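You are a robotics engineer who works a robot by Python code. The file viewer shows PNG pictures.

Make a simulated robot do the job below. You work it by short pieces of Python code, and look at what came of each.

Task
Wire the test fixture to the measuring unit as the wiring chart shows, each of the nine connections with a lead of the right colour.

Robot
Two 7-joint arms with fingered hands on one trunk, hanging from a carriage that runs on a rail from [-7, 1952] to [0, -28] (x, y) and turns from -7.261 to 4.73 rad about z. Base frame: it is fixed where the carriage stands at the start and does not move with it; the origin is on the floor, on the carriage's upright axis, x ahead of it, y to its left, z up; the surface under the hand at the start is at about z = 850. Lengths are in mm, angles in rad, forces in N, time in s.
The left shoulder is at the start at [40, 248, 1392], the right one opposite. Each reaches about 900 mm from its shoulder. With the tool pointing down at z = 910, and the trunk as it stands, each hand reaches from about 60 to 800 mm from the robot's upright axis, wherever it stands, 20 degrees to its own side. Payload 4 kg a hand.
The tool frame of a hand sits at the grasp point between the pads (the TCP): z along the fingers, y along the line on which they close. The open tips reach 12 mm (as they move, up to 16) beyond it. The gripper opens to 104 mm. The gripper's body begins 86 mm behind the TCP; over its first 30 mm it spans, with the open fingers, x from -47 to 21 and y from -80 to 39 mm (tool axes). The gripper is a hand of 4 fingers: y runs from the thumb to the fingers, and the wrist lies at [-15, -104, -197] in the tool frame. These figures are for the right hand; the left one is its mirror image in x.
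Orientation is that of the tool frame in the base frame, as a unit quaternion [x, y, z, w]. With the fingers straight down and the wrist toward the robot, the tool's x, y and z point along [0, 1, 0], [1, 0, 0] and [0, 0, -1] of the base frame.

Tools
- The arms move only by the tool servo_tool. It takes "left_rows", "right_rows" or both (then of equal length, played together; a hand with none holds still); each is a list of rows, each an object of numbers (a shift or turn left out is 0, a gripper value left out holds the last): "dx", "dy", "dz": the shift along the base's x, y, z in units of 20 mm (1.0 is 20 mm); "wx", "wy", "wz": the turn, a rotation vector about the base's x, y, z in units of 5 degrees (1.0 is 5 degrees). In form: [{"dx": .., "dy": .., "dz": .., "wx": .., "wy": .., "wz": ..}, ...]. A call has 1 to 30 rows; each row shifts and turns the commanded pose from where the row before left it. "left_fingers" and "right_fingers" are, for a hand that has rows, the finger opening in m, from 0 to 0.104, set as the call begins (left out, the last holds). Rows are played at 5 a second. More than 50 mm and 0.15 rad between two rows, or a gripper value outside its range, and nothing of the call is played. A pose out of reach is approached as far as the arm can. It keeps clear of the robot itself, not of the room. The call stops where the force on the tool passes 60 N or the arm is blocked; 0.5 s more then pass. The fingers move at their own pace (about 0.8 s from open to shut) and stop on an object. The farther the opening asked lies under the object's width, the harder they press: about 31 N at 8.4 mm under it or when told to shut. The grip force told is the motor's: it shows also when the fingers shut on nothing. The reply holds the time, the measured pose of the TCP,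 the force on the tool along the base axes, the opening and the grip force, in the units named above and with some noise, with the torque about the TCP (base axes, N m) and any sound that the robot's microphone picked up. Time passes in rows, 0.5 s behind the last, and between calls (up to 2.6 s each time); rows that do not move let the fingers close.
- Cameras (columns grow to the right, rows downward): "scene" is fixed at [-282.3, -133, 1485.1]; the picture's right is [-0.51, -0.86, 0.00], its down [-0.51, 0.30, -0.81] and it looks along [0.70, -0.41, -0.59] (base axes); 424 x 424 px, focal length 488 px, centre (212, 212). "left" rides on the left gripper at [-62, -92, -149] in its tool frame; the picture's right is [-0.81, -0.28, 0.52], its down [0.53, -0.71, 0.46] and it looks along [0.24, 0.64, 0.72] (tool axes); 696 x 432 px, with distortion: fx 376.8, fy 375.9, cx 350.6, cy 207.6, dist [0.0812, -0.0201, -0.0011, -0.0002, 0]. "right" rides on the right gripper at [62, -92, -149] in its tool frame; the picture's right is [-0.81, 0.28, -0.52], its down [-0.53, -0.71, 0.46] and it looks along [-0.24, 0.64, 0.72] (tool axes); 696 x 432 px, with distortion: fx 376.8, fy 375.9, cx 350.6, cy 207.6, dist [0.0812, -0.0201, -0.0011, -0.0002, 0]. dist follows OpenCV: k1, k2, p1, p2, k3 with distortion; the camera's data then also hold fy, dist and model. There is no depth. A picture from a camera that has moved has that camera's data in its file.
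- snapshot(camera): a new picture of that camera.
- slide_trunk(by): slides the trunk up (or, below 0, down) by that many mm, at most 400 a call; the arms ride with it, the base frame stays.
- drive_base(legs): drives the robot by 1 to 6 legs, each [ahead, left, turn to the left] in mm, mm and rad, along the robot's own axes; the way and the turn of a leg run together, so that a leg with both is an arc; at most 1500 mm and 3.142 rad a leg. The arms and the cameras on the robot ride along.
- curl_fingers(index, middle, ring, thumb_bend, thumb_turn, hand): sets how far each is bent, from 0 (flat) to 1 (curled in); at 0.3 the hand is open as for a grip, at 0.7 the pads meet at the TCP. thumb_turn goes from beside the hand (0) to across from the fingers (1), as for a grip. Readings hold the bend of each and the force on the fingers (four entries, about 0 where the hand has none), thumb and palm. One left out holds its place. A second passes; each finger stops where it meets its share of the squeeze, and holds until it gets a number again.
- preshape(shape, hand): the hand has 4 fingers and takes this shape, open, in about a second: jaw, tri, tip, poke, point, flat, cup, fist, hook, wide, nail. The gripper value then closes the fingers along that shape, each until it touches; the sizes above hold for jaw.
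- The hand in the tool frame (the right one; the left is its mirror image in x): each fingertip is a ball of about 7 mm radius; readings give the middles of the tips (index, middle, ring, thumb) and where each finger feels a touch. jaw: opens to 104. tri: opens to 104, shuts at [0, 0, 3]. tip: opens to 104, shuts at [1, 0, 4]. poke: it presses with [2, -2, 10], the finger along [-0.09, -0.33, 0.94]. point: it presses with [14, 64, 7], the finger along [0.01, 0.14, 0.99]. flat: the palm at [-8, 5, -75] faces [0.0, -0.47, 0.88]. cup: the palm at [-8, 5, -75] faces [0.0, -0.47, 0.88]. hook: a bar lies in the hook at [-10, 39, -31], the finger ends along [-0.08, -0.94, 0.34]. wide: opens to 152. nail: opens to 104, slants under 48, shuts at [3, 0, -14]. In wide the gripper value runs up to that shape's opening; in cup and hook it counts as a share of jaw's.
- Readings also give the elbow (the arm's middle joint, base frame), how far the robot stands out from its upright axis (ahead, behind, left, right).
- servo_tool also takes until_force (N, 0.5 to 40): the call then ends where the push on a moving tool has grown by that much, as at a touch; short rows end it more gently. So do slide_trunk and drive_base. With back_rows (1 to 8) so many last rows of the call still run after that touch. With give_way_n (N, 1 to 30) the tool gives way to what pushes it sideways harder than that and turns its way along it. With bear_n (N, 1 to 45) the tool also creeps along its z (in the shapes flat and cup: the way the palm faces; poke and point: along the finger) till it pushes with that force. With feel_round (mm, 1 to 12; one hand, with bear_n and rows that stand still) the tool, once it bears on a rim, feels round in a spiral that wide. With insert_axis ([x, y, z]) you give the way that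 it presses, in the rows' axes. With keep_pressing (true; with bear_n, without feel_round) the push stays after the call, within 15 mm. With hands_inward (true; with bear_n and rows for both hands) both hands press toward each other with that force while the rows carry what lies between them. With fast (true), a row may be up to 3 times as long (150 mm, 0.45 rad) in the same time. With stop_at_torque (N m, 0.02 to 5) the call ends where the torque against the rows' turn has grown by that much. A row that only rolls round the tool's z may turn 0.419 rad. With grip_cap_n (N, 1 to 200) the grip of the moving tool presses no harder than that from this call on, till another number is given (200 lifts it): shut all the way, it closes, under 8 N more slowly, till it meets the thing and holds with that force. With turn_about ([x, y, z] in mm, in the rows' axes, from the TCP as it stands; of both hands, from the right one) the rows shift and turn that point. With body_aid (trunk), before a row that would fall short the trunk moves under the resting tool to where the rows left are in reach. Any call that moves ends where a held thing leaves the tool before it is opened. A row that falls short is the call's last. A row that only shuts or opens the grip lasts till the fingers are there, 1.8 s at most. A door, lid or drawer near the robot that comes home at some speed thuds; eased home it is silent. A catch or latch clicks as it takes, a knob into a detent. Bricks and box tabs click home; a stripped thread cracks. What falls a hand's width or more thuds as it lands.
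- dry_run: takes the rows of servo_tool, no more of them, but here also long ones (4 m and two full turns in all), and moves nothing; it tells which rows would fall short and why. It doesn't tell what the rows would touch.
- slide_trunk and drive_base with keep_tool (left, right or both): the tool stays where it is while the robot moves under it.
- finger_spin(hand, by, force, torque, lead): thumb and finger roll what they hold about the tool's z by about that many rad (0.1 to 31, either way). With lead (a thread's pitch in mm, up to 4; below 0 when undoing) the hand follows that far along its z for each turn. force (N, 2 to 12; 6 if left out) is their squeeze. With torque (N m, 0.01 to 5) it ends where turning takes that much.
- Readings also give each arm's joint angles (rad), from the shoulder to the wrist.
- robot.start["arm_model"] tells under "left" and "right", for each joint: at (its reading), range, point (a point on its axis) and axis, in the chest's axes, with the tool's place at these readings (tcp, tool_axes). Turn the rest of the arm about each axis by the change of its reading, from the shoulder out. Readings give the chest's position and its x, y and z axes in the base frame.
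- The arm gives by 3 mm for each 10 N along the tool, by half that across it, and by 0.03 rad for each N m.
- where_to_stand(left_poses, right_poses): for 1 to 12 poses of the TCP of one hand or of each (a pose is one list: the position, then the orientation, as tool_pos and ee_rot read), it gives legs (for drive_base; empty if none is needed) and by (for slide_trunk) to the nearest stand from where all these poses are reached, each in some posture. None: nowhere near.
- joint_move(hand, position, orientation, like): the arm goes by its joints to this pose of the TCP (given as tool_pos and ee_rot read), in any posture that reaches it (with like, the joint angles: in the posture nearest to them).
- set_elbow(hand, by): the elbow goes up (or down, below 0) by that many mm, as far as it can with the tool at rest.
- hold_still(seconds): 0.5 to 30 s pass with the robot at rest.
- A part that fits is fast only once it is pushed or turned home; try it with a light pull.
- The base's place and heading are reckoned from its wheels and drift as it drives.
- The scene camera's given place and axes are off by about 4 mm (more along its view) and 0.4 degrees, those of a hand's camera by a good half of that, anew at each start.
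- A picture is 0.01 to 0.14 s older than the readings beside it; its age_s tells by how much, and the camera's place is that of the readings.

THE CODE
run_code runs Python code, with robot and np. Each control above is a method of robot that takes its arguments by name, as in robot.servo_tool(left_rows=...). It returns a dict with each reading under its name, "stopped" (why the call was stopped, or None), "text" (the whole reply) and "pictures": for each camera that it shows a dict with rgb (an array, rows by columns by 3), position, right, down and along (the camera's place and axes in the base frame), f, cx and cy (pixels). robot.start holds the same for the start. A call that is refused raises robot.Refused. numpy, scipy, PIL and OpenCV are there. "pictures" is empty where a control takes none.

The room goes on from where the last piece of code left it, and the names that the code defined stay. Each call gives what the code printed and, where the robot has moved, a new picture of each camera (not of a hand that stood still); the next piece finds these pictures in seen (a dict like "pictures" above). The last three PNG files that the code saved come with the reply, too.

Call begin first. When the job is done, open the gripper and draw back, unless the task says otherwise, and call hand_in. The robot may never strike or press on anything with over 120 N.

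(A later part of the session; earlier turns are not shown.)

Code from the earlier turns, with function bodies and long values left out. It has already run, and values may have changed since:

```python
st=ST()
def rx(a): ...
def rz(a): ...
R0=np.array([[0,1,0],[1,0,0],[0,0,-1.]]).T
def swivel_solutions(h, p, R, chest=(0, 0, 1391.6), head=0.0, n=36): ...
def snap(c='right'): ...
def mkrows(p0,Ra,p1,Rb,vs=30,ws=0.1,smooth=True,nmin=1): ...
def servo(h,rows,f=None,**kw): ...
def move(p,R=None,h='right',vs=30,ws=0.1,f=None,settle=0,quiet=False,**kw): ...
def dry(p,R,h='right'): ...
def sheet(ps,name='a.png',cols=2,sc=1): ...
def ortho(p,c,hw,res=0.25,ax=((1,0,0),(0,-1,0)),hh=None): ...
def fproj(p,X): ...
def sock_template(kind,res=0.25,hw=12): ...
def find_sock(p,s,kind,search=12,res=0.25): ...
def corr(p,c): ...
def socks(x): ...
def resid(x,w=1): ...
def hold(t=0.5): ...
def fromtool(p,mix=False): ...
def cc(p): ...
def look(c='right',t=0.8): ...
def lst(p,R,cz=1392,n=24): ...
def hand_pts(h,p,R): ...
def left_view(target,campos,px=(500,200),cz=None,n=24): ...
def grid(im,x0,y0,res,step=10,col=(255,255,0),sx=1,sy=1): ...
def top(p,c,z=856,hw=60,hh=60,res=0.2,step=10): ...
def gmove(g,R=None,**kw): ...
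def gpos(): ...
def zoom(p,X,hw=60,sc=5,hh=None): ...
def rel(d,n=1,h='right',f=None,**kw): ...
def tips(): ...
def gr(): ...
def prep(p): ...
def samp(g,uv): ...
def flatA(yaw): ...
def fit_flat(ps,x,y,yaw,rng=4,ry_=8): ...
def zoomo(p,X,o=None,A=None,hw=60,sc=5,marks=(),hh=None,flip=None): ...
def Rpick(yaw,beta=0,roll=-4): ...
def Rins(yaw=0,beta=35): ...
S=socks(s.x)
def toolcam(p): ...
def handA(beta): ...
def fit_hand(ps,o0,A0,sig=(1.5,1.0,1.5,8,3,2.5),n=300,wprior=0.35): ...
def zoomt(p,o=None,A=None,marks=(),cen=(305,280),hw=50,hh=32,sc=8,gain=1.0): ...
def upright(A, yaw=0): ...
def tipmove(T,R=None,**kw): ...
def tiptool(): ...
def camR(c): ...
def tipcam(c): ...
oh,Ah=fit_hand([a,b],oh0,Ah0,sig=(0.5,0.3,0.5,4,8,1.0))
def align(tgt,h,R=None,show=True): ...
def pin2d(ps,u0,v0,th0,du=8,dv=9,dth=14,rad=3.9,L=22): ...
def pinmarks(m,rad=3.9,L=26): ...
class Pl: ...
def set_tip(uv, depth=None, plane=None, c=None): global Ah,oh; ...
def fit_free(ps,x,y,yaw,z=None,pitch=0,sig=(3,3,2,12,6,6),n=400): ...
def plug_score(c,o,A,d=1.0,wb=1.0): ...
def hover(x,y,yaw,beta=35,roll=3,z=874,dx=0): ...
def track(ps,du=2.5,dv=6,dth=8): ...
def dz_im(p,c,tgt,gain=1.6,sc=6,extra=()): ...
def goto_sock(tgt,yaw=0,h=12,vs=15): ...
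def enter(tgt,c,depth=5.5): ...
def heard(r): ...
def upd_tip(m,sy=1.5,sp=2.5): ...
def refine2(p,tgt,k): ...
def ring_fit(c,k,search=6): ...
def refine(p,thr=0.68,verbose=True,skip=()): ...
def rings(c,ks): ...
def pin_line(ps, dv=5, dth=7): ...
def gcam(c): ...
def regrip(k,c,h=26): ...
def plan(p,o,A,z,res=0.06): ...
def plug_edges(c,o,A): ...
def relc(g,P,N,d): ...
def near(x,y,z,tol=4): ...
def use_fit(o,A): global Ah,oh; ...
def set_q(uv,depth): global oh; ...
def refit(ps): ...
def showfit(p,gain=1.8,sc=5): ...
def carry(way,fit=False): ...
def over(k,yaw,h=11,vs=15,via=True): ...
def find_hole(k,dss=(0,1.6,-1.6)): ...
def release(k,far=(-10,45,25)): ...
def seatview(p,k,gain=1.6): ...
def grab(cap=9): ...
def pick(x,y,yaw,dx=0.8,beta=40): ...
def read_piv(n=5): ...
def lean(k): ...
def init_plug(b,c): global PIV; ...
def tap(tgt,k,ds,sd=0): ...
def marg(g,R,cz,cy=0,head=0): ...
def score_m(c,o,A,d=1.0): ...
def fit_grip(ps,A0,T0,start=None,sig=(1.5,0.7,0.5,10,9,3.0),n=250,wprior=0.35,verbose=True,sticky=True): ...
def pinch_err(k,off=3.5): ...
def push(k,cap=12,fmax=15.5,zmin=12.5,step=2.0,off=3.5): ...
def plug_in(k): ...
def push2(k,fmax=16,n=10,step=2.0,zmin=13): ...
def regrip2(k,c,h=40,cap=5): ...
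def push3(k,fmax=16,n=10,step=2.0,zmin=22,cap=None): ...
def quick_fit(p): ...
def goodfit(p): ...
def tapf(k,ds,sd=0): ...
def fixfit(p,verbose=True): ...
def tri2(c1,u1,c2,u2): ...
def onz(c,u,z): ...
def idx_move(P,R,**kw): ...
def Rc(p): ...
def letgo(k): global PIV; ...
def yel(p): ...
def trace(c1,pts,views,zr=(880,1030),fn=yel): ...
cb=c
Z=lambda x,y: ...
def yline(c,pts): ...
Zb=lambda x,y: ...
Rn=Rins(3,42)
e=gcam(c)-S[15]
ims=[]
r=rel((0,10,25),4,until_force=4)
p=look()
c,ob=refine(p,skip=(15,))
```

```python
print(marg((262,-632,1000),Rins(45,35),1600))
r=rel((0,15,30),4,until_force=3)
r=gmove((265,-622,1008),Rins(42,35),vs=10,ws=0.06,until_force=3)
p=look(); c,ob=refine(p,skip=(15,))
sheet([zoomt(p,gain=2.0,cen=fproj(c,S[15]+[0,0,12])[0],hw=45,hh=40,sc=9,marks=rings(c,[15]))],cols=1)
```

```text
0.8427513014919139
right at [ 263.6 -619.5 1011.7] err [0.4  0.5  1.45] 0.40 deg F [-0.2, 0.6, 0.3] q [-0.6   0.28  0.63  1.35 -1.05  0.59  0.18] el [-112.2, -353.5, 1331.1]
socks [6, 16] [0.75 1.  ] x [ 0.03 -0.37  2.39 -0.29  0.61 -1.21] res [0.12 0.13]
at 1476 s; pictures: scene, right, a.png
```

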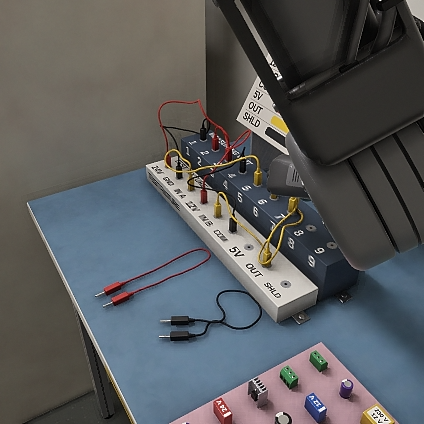

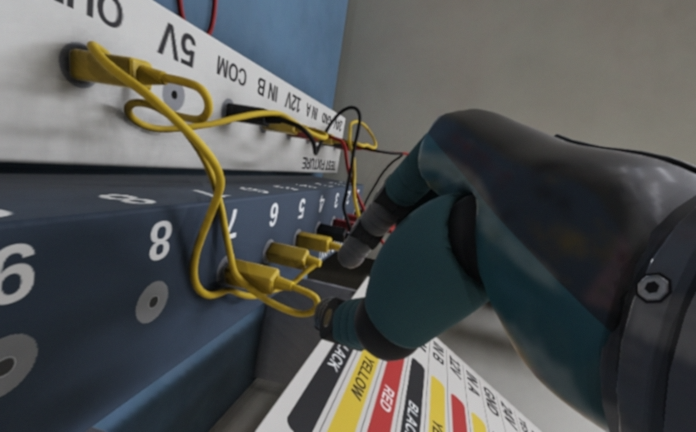

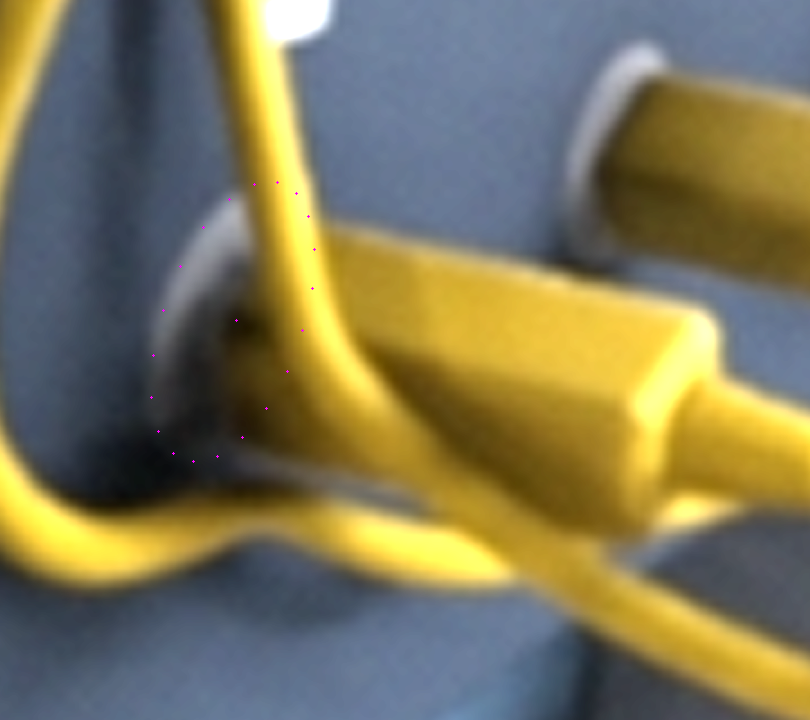

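```python
r=gmove((283,-612,1005),Rins(5,40),vs=10,ws=0.06,quiet=True,until_force=3)
r=gmove(S[15]+[-1,20,42],Rins(5,40),vs=8,quiet=True,until_force=3)
p=look(); c,ob=refine(p,skip=(15,)); st.used.add(15); Pl.iyaw=5
a,b=regrip2(15,c,h=37.5)
ok,ims=push3(15,n=8,cap=7,fmax=15,zmin=25); sheet([zoomt(a,gain=1.8,cen=(305,278),sc=4),zoomt(b,gain=1.8,cen=(305,278),sc=4)]+ims,cols=3)
```

```text
right at [ 287.5 -613.7  980.4] err [ 3.3   0.02 -0.31] 0.33 deg F [0.1, -0.2, -0.4] q [-0.56  0.37  0.27  1.45 -0.98 -0.31  0.6 ] el [-93.5, -370.5, 1324.5]
socks [6, 16] [1. 1.] x [ 0.23 -0.37 -0.8   0.84 -0.23 -1.03] res [0.07 0.07]
 regrip off [-1.79 10.22  0.  ] [6, 16]
 regrip off [ 1.07 -0.08  0.43] [0.0, -0.08, 0.21]
open 0.0 grip 3.1 [6.0, 0.0, 0.0, 0.1, 4.4, 0.0] tips [1.5 6.6 4.9] [ -8.9  -4.  -55.1] [  0.1 -10.6   4.1] [[2.3, 2.2, 6.2], None, None, [0.0, -5.1, 5.0]] F [0.5, 0.47, 1.2]
push3 True 
(1,2,38): F [0.47 1.51 5.11] tips [1.9 3.  3.6] [ -0.9 -12.8   4.1] ff [12.7  9.9] 
(2,2,37): F [1.13 1.39 8.59] tips [4.5 3.8 5. ] [  0.5 -10.8   3.7] ff [13.2  8.5]['heard: snap'] seat 10.9 seat 14.5
open 0.0 grip 6.5 [17.4, 0.0, 0.1, 0.0, 10.4, 0.1] tips [4.1 4.8 4.5] [ -9.4  -1.8 -59.3] [ -1.1 -11.2   3.6] [[4.8, 2.3, 7.1], None, None, [-1.0, -5.5, 5.4]] F [-0.83, 3.1, 14.47]
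at 1493 s; pictures: scene, right, a.png
```

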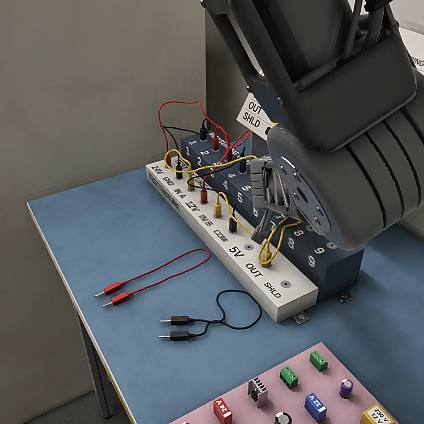

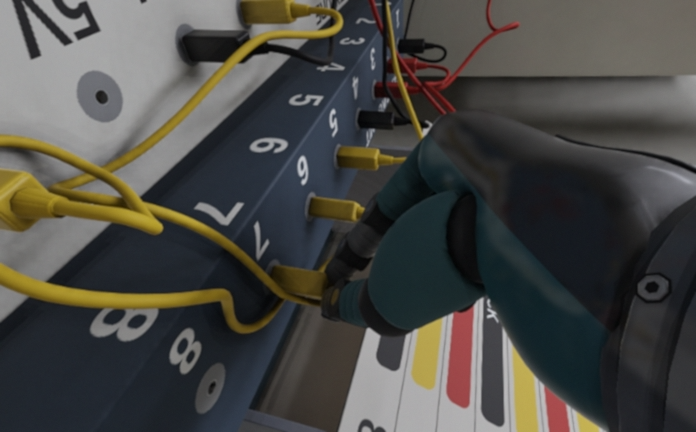

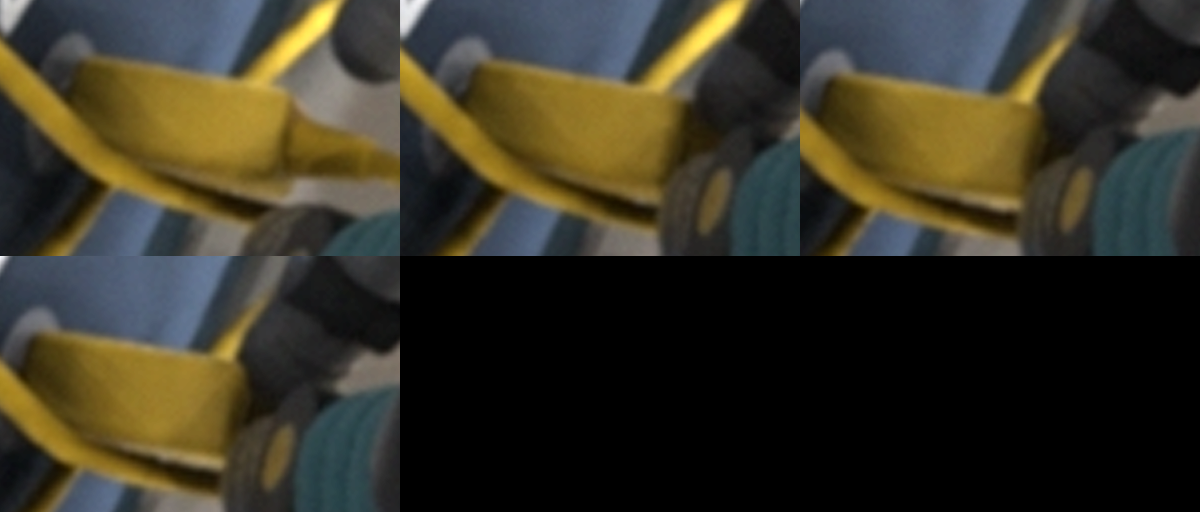

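```python
r=rel((0,0,4),2)
p=release(15,far=(0,55,15)); a=seatview(p,15)
r=rel((10,75,10),5,until_force=4); print(gpos()); p=look()
r=gmove((320,-390,1010),rx(-15)@R0,quiet=True,until_force=4)
r=gmove((334,-328,940),Rpick(0,15,0),f=0.019,quiet=True,until_force=4); b=look()
v,o,A,sc=fit_flat([b],349,-293,5,rng=8,ry_=15); print(v,sc)
sheet([a,p['rgb'],zoomo(b,o,o,A,hw=60,hh=40,sc=4),top(b,(330,-330),hw=80,hh=70,res=0.4)])
```

```text
[ 290.03 -481.67 1019.62]
[ 347.61 -294.98    4.16] 27.505775343553164
at 1515 s; pictures: scene, right, a.png
```

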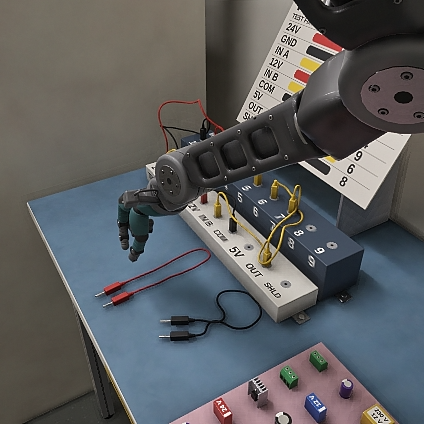

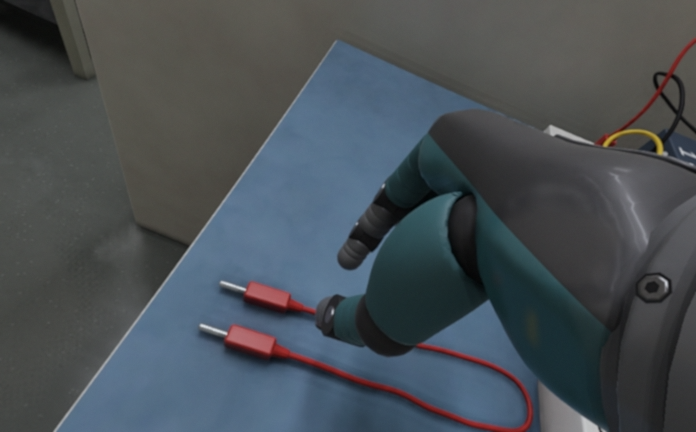

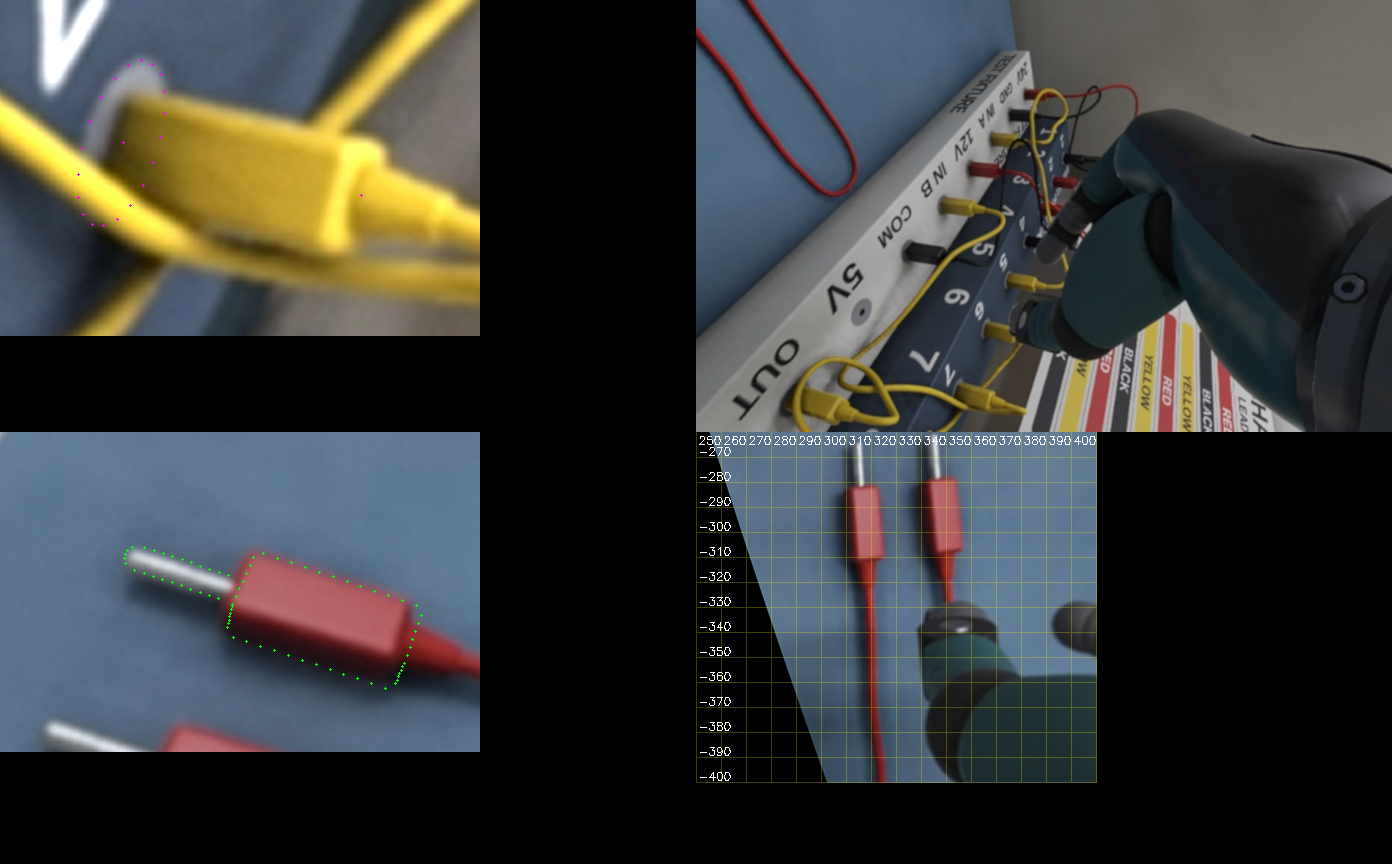

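```python
v,o,A,sc=fit_flat([b],317,-297,3,rng=5,ry_=10); print(v,sc)
ok,ims=pick(v[0],v[1]+1,v[2],dx=0.8); print(ok)
if ok:
    p=carry([((317,-325,915),rx(10)@R0),((300,-390,960),rx(-25)@R0),((284,-470,965),Rins(0,40))])
    c,ob=refine(p); ims=[ims[2],showfit(p,1.2),zoomt(p,gain=1.4,cen=fproj(c,S[6]+[0,0,30])[0],hw=110,hh=80,sc=3,marks=np.r_[rings(c,[6]),fproj(c,[S[6]+[0,0,z] for z in range(0,71,5)])])]
sheet(ims,cols=2)
```

```text
[ 316.68 -298.4     3.1 ] 23.10856247025678
plug [ 316.3  -298.55    1.08] score 22.1 shift [  0.78   1.03 -18.48] gpos [ 315.93 -300.24  873.81] gcam [ 316.36 -301.86  873.98]
open 19.3 grip 0.1 [4.7, 0.0, 0.1, 0.1, 0.1, 0.0] tips [ 0.1 15.6  3.6] [ -8.4  -4.2 -47.3] [  0.4 -17.3   2.8] [[-5.9, 15.8, 10.9], None, None, None] F [-0.67, -0.03, 3.29]
down [ 317.44 -299.11  858.22] drift [0.73 0.09]
shut [ 317.54 -299.91  859.72] [10.8, 0.0, 0.0, 0.0, 5.7, 0.1]
open 5.0 grip 4.2 [4.2, 0.1, 0.1, 0.0, 4.3, 0.0] tips [ 1.  10.8  5.1] [ -7.6  -3.  -55. ] [  1.3 -11.1   2.7] [[0.7, 6.6, 4.7], None, None, [1.5, -6.2, 2.2]] F [0.14, 0.02, -0.14]
fit [-23.8 -23.8 -23.8 -23.8] [-0.13  0.37  0.03  0.24 -0.76 -2.62] depth 206.2 [276.15 277.52] beta 41.0 yaw -2.8
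pinch 18.2 from the front [ 0.3  -0.66  3.5 ]
fit [-26.1 -26.1 -26.3 -26.2] [ 1.41  0.48  0.28 -1.47 -3.85  0.16] depth 209.3 [276.8  276.68] beta 44.1 yaw -0.1
True
open 6.6 grip 4.1 [4.4, 0.0, 0.0, 0.0, 4.4, 0.0] tips [ 0.7 10.9  4.3] [ -7.6  -3.  -56.1] [ -0.1 -11.6   2.8] [[0.8, 5.6, 4.0], None, None, [1.5, -6.2, 2.6]] F [0.04, -0.1, -0.19]
fit [-26.6 -26.9 -26.4 -26.7] [ 1.97  0.72  0.23 -2.82 -0.77  0.79] depth 208.4 [274.87 273.22] beta 41.0 yaw 0.6
socks [6] [1.] x [ 0.17  0.17 -0.01 -0.31  0.31 -0.18] res [0.01]
at 1537 s; pictures: scene, right, a.png
```

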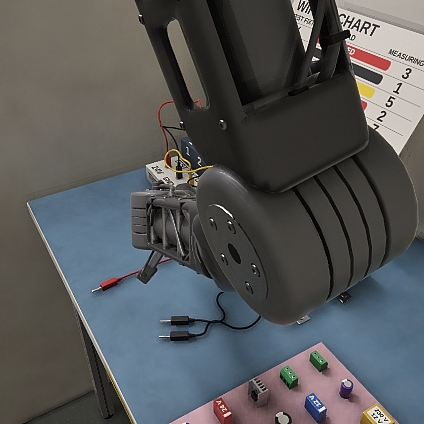

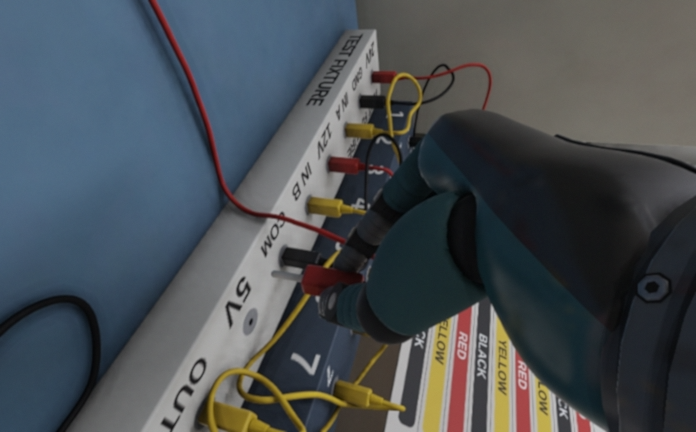

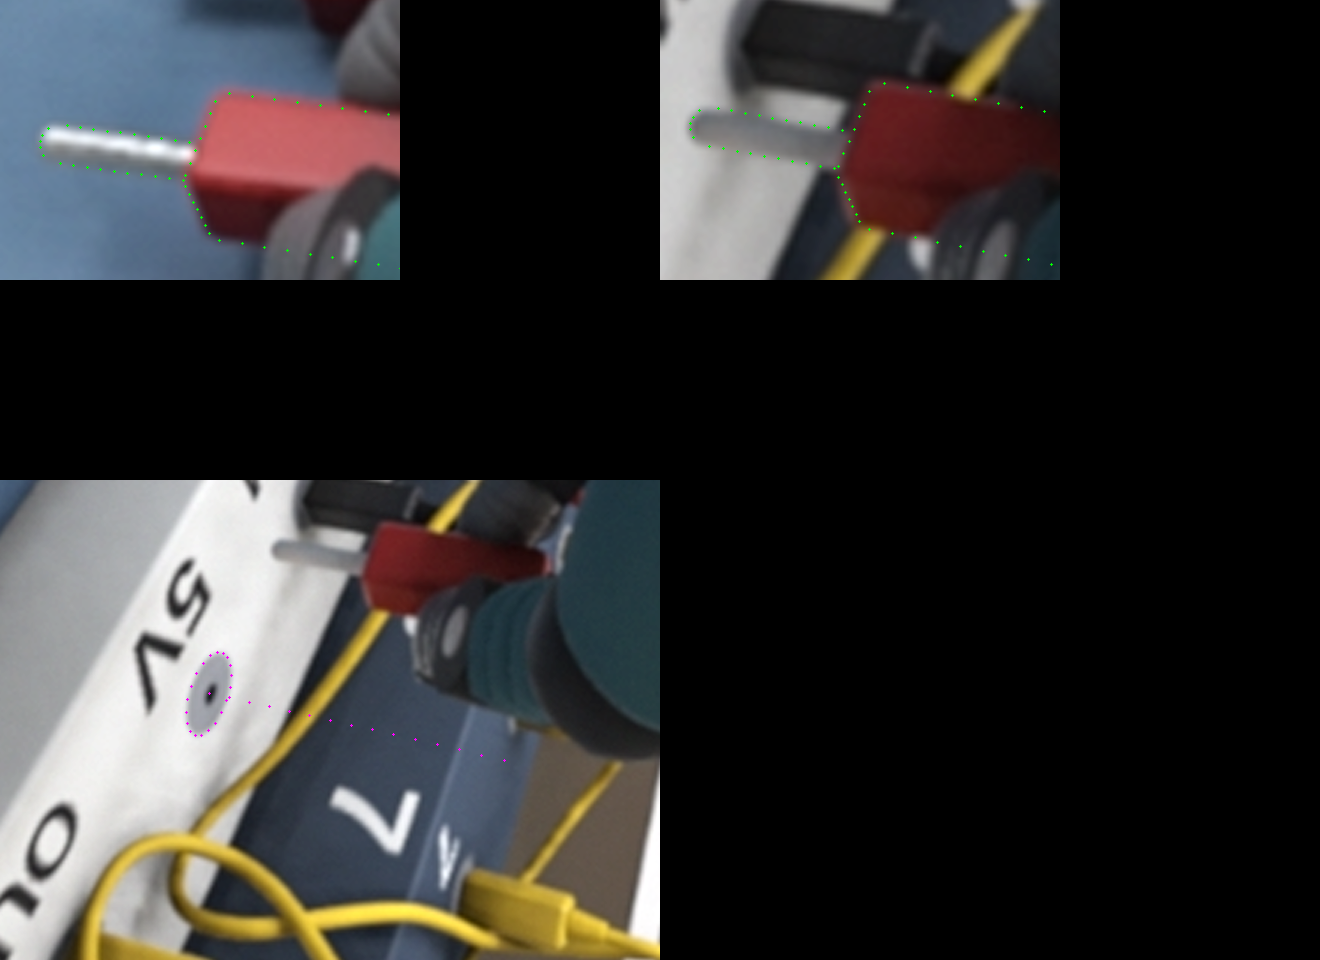

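```python
c0=c; cen=fproj(c0,S[6]+[0,0,30])[0]; Z=lambda x,y: np.array([cen[0]-110+x/3,cen[1]-80+(y-480)/3])
fixfit(p); Pl.iyaw=0
r=tipmove((284,-510,906),upright(Ah,0),vs=10,quiet=True,until_force=2.5); p1=look(); c1,ob=refine(p1)
pts=[Z(*q) for q in [(355,645),(330,680),(300,720),(260,770),(215,815)]]
trace(c0,pts,[c1,cb],zr=(885,960))
print(S[6])
```

```text
fit [-27.5 -27.4 -27.5 -26.8] [ 1.71  0.63  0.01 -3.7  -0.42  0.5 ] depth 207.8 [274.8  273.24] beta 40.7 yaw 0.3
socks [6] [1.] x [ 1.35  0.13  0.25 -0.11  2.14 -0.51] res [0.05]
[298.66 305.19] [[(263, -460, 956)], [(307, -551, 916), (266, -465, 954)]]
[290.33 316.86] [[(323, -608, 888), (322, -605, 889), (315, -590, 896), (314, -588, 897)], [(299, -554, 912), (257, -459, 955)]]
[280.33 330.19] [[(305, -595, 890), (304, -593, 891), (303, -591, 892), (297, -576, 899)], [(291, -561, 906)]]
[266.99 346.86] [[(289, -594, 886), (288, -592, 887), (287, -589, 888), (283, -577, 894)], [(279, -565, 900)]]
[251.99 361.86] [[(260, -541, 906), (259, -539, 907), (259, -537, 908), (258, -535, 909)], [(268, -567, 893)]]
[ 284.37 -541.08  891.77]
at 1540 s; pictures: scene, right
```

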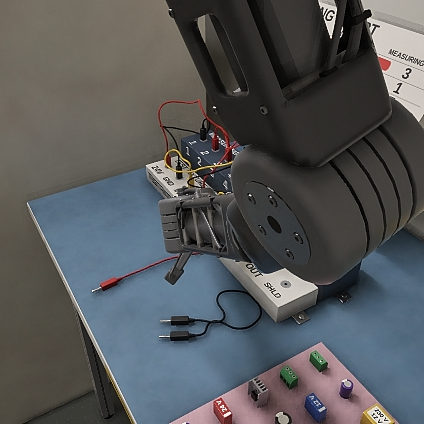

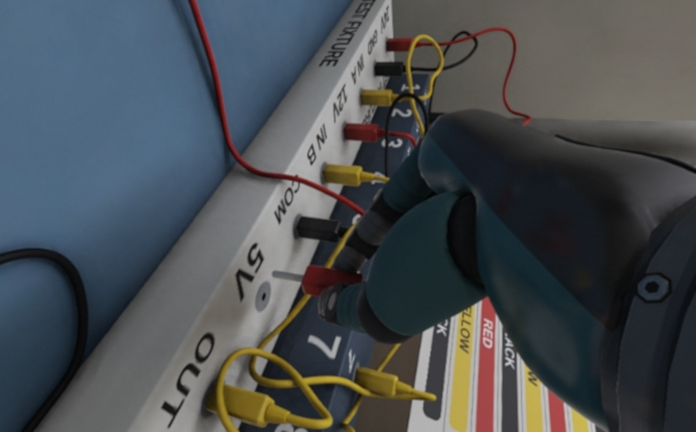

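```python
r=tipmove(S[6]+[0,0,16],upright(Ah,0),vs=6,quiet=True,until_force=2.5); p=look(t=1.0); gr()
fixfit(p); print(Pl.depth); a=showfit(p,1.3)
ok,ims=tapf(6,np.clip(Pl.depth-204.0,-0.5,2)); print(ok)
if ok:
    ok,im2=push(6); ims+=im2
sheet([a]+ims,cols=3)
```

```text
open 6.5 grip 4.2 [4.9, 0.0, 0.0, 0.0, 4.8, 0.0] tips [ 0.7 10.9  4.3] [ -7.6  -3.  -56.1] [  1.1 -10.4   2.7] [[1.0, 6.5, 4.3], None, None, [1.6, -4.9, 2.9]] F [-0.11, -0.01, -0.13]
fit [-26.6 -26.9 -27.  -26.4] [ 1.69  0.94 -0.03  0.79 -0.15  1.55] depth 208.1 [275.53 271.45] beta 40.4 yaw 1.3
205.67073002013544
   e along -1.0 side 0.9 z 14.6 [6]
   e along -0.7 side 0.2 z 3.0 [6]
 tap ds 1.7 -> along 2.0 side -0.2 z -5.5 [0.06, 0.13, 0.02]
True
push True (0,-1,33):0.9 (-0,-0,32):2.3 (1,-1,29):3.8 (-1,0,28):2.5 (-1,-0,26):4.3 (-0,-1,24):7.1 (-0,0,24):9.0 (1,-1,22):12.2 (0,-1,21):11.1 (-1,1,18):8.5['heard: snap'] seat 9.5 seat 12.4
open 6.0 grip 11.6 [12.0, 0.0, 0.0, 0.0, 13.2, 0.0] tips [ 0.9 10.8  3.8] [ -7.8  -1.7 -59. ] [  0.6 -11.7   3.3] [[1.1, 6.6, 4.1], None, None, [0.7, -4.8, 2.9]] F [-0.7, -0.21, 12.42]
at 1561 s; pictures: scene, right, a.png
```

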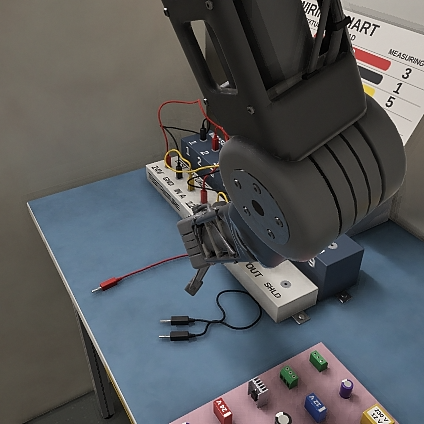

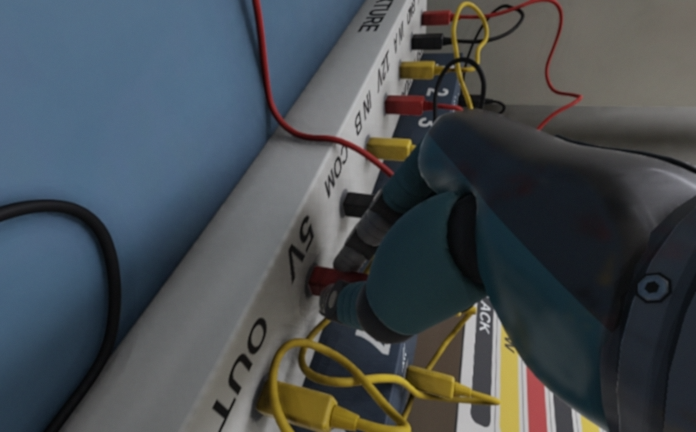

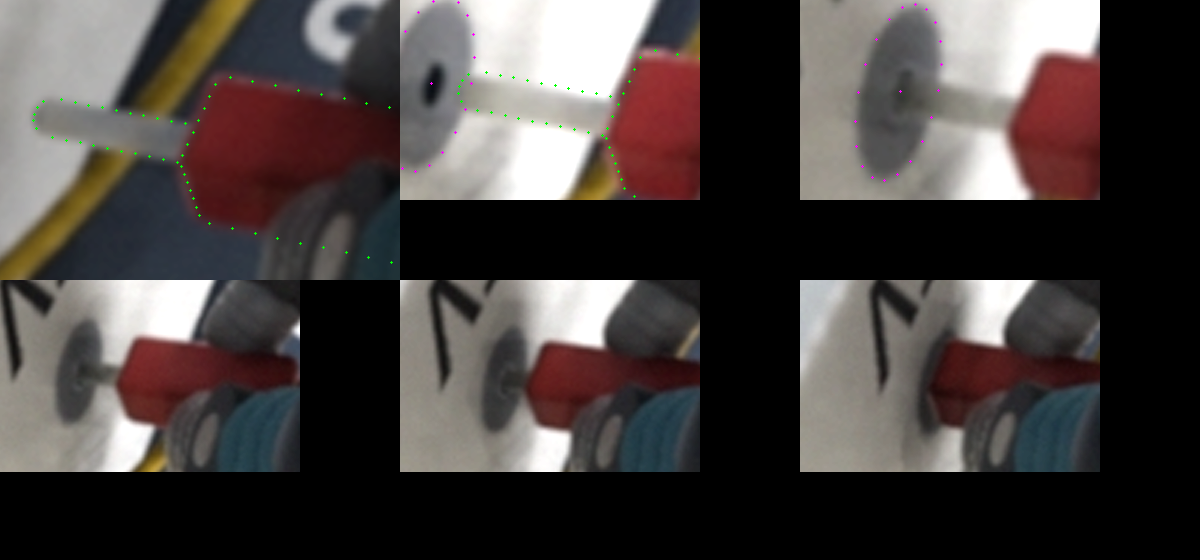

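```python
r=rel((0,0,3),2)
p=release(6,far=(0,45,40)); a=seatview(p,6)
r=gmove((260,-400,1010),rx(-15)@R0,quiet=True,until_force=4)
r=gmove((200,-385,945),Rpick(-15,22,0),f=0.019,quiet=True,until_force=4); b=look()
v,o,A,sc=fit_flat([b],221,-365,-25,rng=8,ry_=15); print(v,sc)
v2,o2,A2,sc=fit_flat([b],193,-350,-25,rng=8,ry_=15); print(v2,sc)
print([float(round(marg(g,R,1600),2)) for g,R in [((221,-365,860),Rpick(-25,40,3)),((193,-350,860),Rpick(-25,40,3)),((193,-380,905),rz(-12)@rx(15)@R0),((185,-410,950),rx(-20)@R0),((172,-470,965),Rins(0,40)),((172,-540,915),Rins(0,40)),((229,-635,960),Rins(5,40)),((173,-635,960),Rins(5,40))]])
sheet([a,zoomo(b,o,o,A,hw=60,hh=40,sc=4,),zoomo(b,o2,o2,A2,hw=60,hh=40,sc=4),top(b,(200,-380),hw=80,hh=70,res=0.4)])
```

```text
[ 220.36 -364.25  -29.36] 29.13735235340365
[ 190.86 -348.77  -31.17] 26.786956795492788
[0.57, 0.68, 0.44, 0.58, 0.66, 0.84, 0.83, 0.9]
at 1579 s; pictures: scene, right, a.png
```

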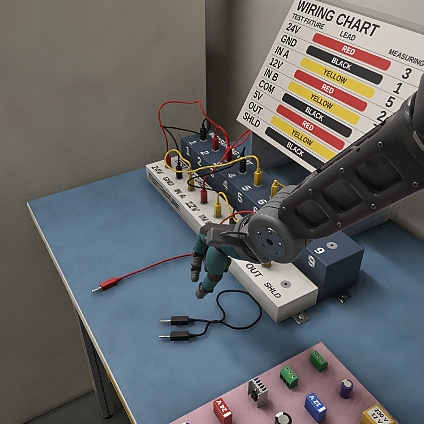

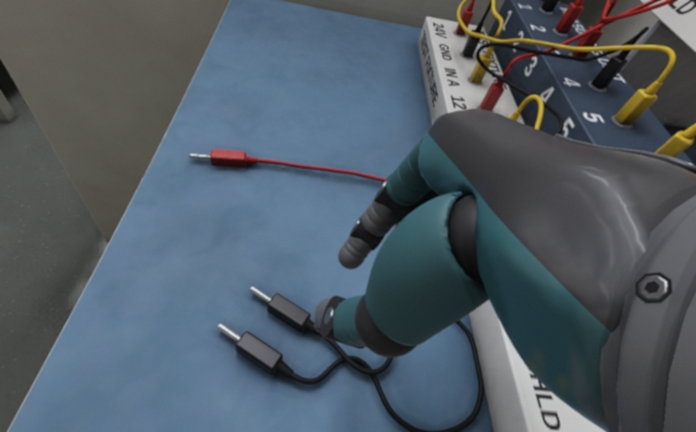

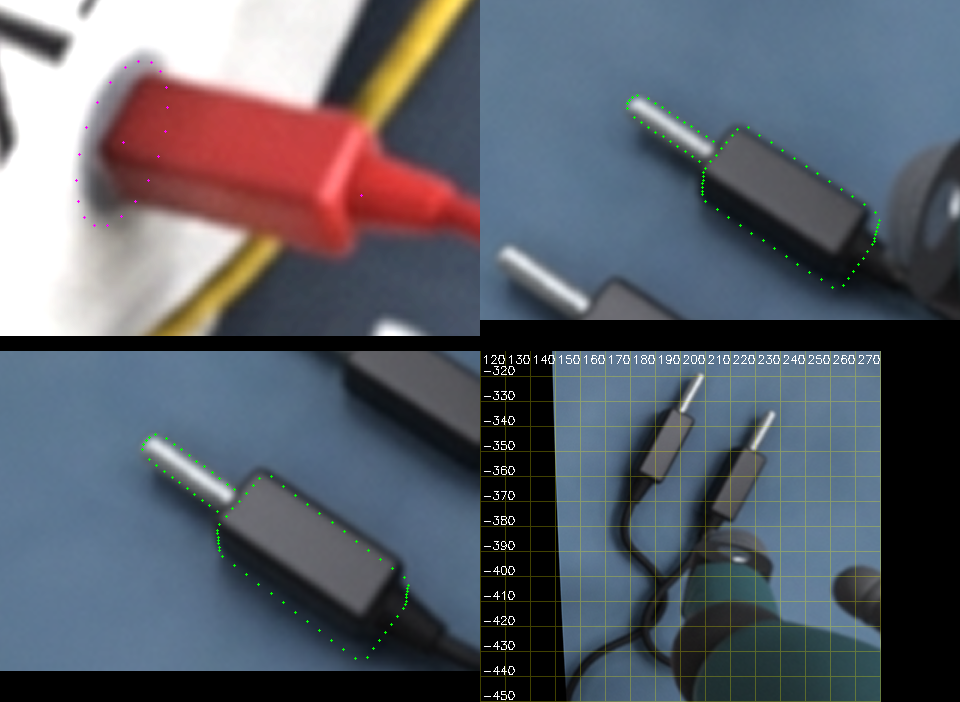

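```python
r=gmove((225,-375,950),Rpick(-15,22,0),quiet=True,until_force=4); b2=look()
sheet([zoomt(b,cen=(350,370),hw=55,hh=40,sc=6,gain=2.2),zoomt(b2,cen=fproj(cc(b2),np.array([188,-412,853]))[0],hw=55,hh=40,sc=6,gain=2.2)])
```

```text
right at [ 221.8 -375.2  953.9] err [-2.79  1.34  0.77] 0.46 deg F [0.1, 1.3, -0.5] q [-0.83  0.72 -0.1   1.66  0.38 -0.02  0.78] el [-121.8, -457.3, 1411.4]
at 1582 s; pictures: scene, right, a.png
```

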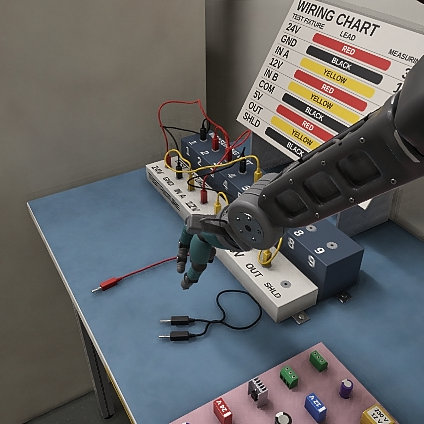

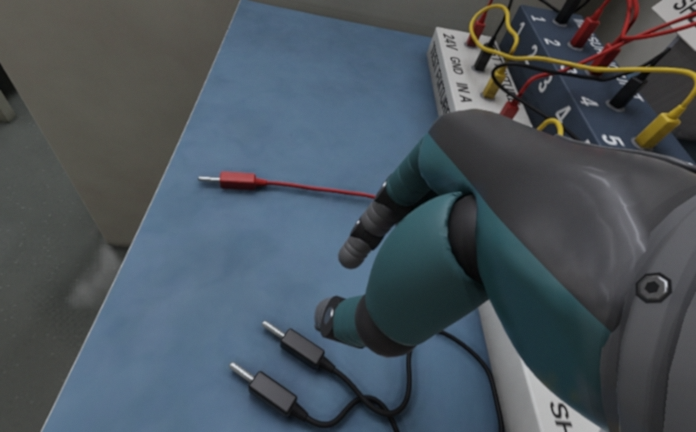

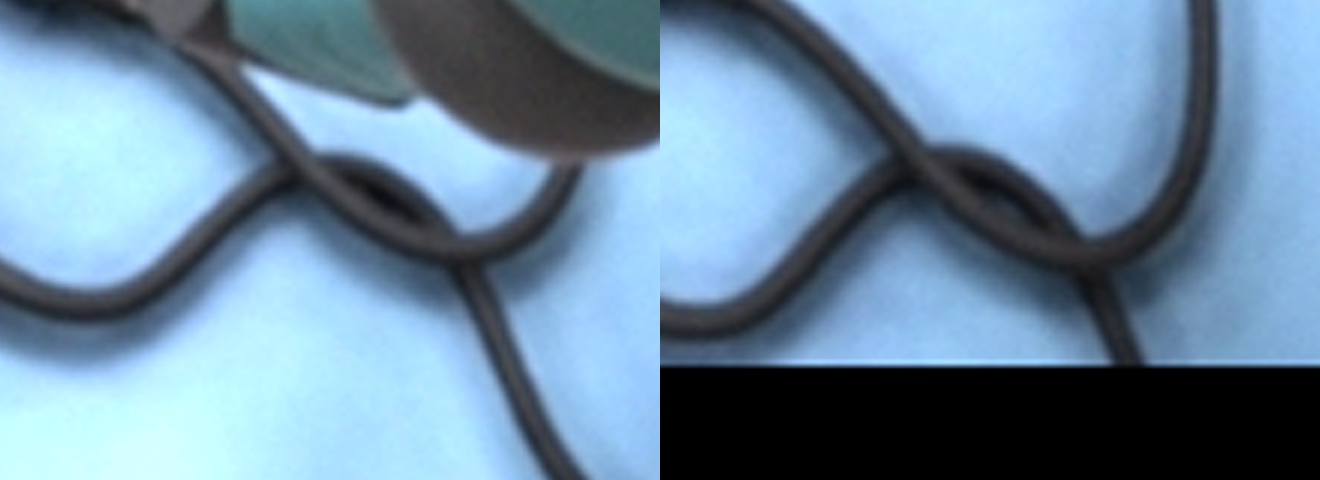

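```python
gmove((218,-378,920),Rpick(-25,32,2),quiet=True,until_force=4)
ok,ims=pick(221.5,-364,-29,dx=1.2); print(ok)
sheet(ims,cols=2)
```

```text
plug [ 220.09 -365.08  -28.98] score 21.0 shift [ -1.15  -0.46 -17.96] gpos [ 221.1  -366.16  873.63] gcam [ 221.17 -367.21  873.46]
open 18.2 grip 0.0 [4.5, 0.0, 0.0, 0.1, 0.0, 0.1] tips [-0.1 16.7  3.9] [ -9.   -3.8 -46.9] [  0.2 -18.    3.3] [[-5.4, 17.3, 11.1], None, None, None] F [-0.23, -0.2, 3.41]
down [ 218.97 -366.77  859.31] drift [-0.98 -0.15]
shut [ 219.57 -367.67  860.81] [8.5, 0.0, 0.0, 0.1, 5.7, 0.0]
open 6.6 grip 3.8 [4.6, 0.0, 0.1, 0.0, 4.6, 0.0] tips [ 1.4 11.7  4.5] [ -8.3  -2.5 -55. ] [  1.6 -11.6   2.9] [[0.4, 6.5, 3.9], None, None, [1.4, -6.0, 3.3]] F [0.06, 0.02, -0.2]
fit [-27.8 -27.4 -26.5 -27.4] [-0.29 -0.11  0.16  1.02 -0.53  0.52] depth 206.7 [277.53 274.57] beta 40.4 yaw 0.5
pinch 18.0 from the front [ 0.3  -0.63  3.5 ]
fit [-28.7 -28.7 -28.7 -28.7] [ 1.26  0.14 -0.12 -0.8  -3.1   1.37] depth 208.6 [277.06 274.5 ] beta 42.9 yaw 1.4
True
at 1597 s; pictures: scene, right, a.png
```

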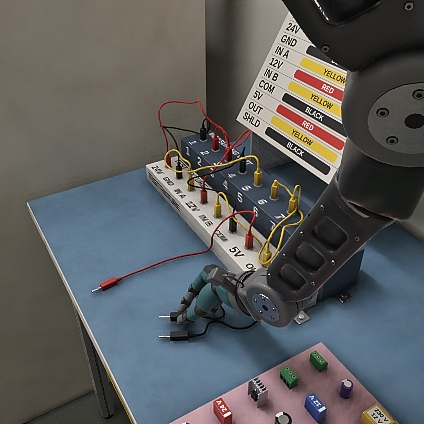

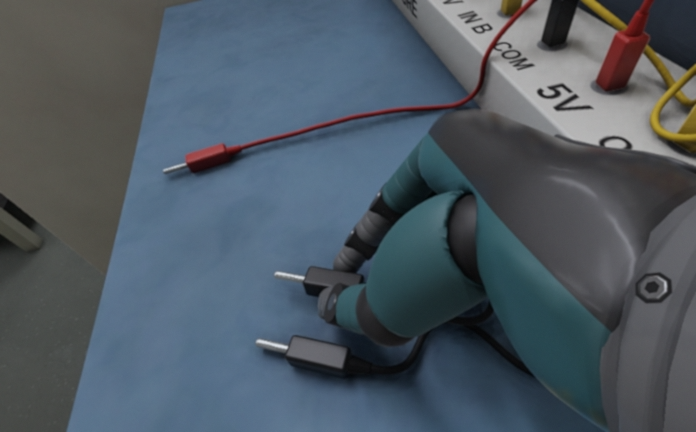

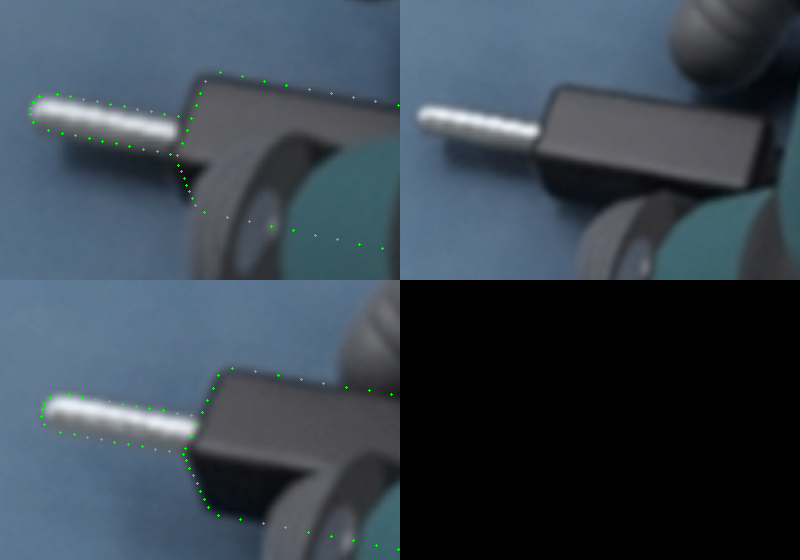

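```python
p=carry([((222,-375,915),rz(-15)@rx(15)@R0),((200,-405,965),rx(-20)@R0),((173,-470,970),Rins(0,40))])
fixfit(p); Pl.iyaw=0; a=p['rgb']
r=tipmove(S[8]+[0,0,22],upright(Ah,0),vs=10,quiet=True,until_force=2.5); p=look(t=1.0); gr()
fixfit(p); print(Pl.depth)
sheet([a,showfit(p,1.3)])
```

```text
open 3.1 grip 4.4 [4.8, 0.0, 0.1, 0.0, 4.7, 0.2] tips [ 1.4 11.7  4.5] [ -8.3  -2.5 -55. ] [ -0.3 -11.6   3.5] [[1.2, 6.3, 5.0], None, None, [0.4, -6.1, 3.9]] F [0.17, 0.16, -0.42]
fit [-31.1 -31.  -31.1 -31.1] [ 1.21 -0.26  0.22 -5.17 -1.21  0.2 ] depth 207.5 [275.52 275.32] beta 41.1 yaw 0.2
fit [-30.7 -31.  -30.6 -30.9] [ 0.93 -0.24  0.11 -2.37 -0.37 -0.46] depth 206.7 [275.26 275.3 ] beta 40.2 yaw -0.5
right at [ 176.5 -537.   952. ] err [ 2.29  0.49 -2.19] 0.31 deg F [0.6, 0.1, 0.8] q [-0.78  0.37  0.04  1.53 -1.35 -0.61  1.13] el [-148.1, -366.5, 1364.0]
open 3.1 grip 4.3 [4.8, 0.0, 0.0, 0.0, 4.8, 0.1] tips [ 1.4 11.7  4.5] [ -8.3  -2.5 -55. ] [ -0.3 -11.6   3.5] [[0.7, 5.9, 4.4], None, None, [0.0, -5.6, 3.8]] F [0.16, 0.24, -0.32]
fit [-33.4 -33.3 -33.3 -33.4] [ 0.96 -0.72  0.08 -6.82 -0.27  0.06] depth 206.6 [275.03 275.43] beta 40.1 yaw 0.1
204.15346325613578
at 1610 s; pictures: scene, right, a.png
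```

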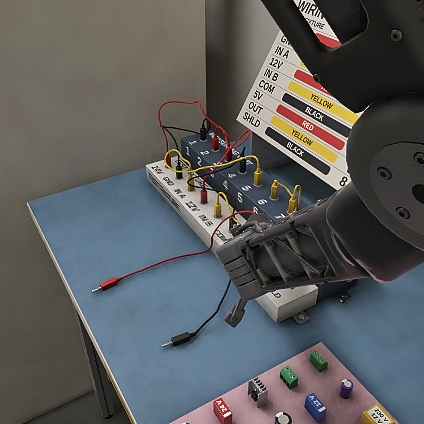

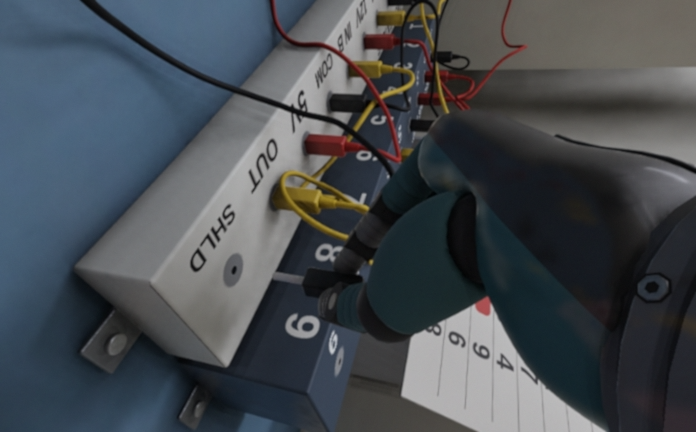

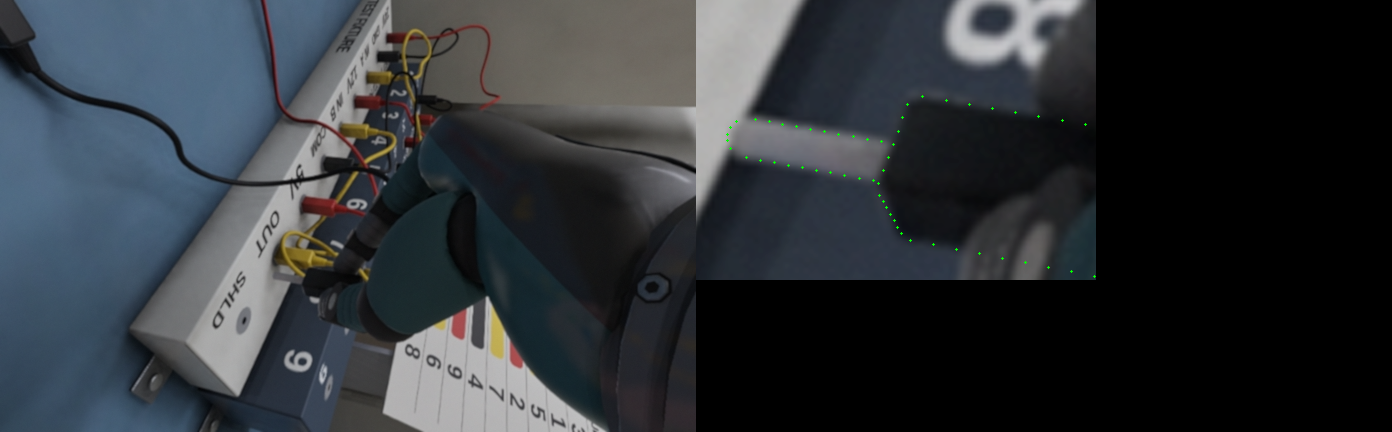

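```python
r=tipmove(S[8]+[0,0,11],upright(Ah,0),vs=6,quiet=True,until_force=2.5)
ok,ims=tapf(8,0.6); print(ok)
if ok:
    ok,im2=push(8); ims+=im2
sheet(ims,cols=3)
```

```text
e along 1.9 side -0.7 z 12.7 [8, 17]
   e along -0.5 side -0.8 z 2.4 [8, 17]
   e along 1.0 side -0.1 z 3.1 [8, 17]
   e along -0.8 side 0.2 z 4.1 [8, 17]
STOPPED: stopped in row 10 (right hand): the force on the tool changed by as much as was asked; the commanded pose now lies on the row's line, as far along as the tool got
 tap ds 0.6 -> along 1.9 side 0.4 z -6.6 [-0.03, 0.12, 0.76]
True
push False (1,-1,31):2.5 (0,0,28):2.6 (0,1,27):2.4 (0,0,25):4.0 (1,0,25):6.1 (1,-0,23):8.9
open 3.7 grip 12.5 [13.6, 0.1, 0.0, 0.0, 13.9, 0.0] tips [5.6 9.5 6.1] [ -8.6  -1.8 -58.9] [ -3.3 -11.7   3.4] [[4.9, 5.9, 5.8], None, None, [-2.0, -6.3, 1.7]] F [0.08, 1.61, 8.88]
at 1627 s; pictures: scene, right, a.png
```

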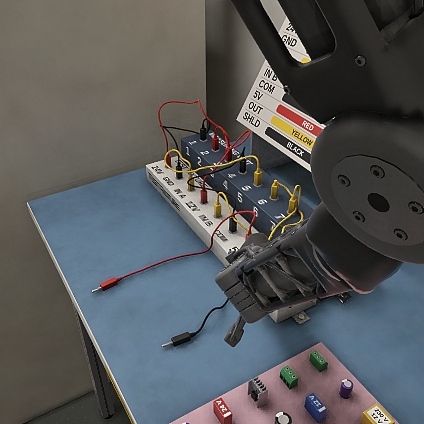

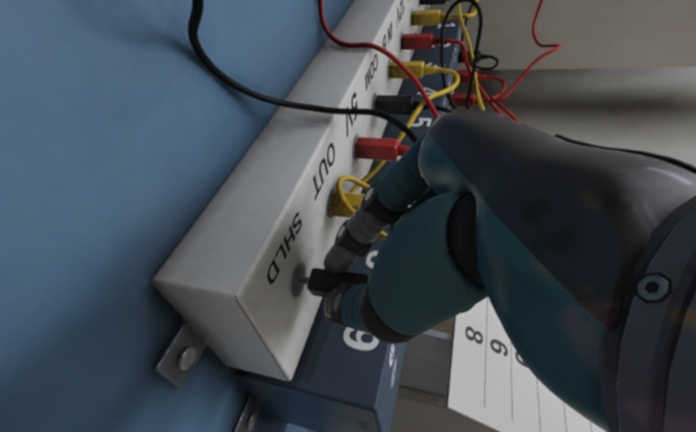

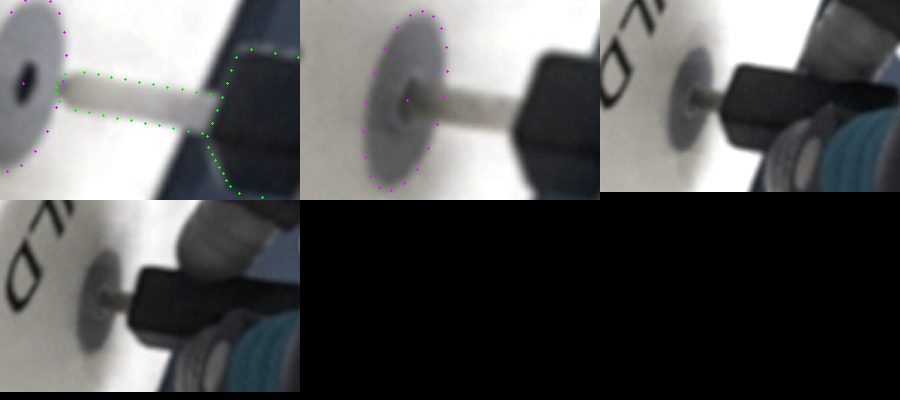

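```python
p,c,im=letgo(8); sheet([im],cols=1)
```

```text
socks [8, 17] [0.98 1.  ] x [ 0.71  0.12  0.2  -1.45  0.47  1.88] res [0.16 0.13]
[-0.04 14.18 39.12]
at 1632 s; pictures: scene, right, a.png
```

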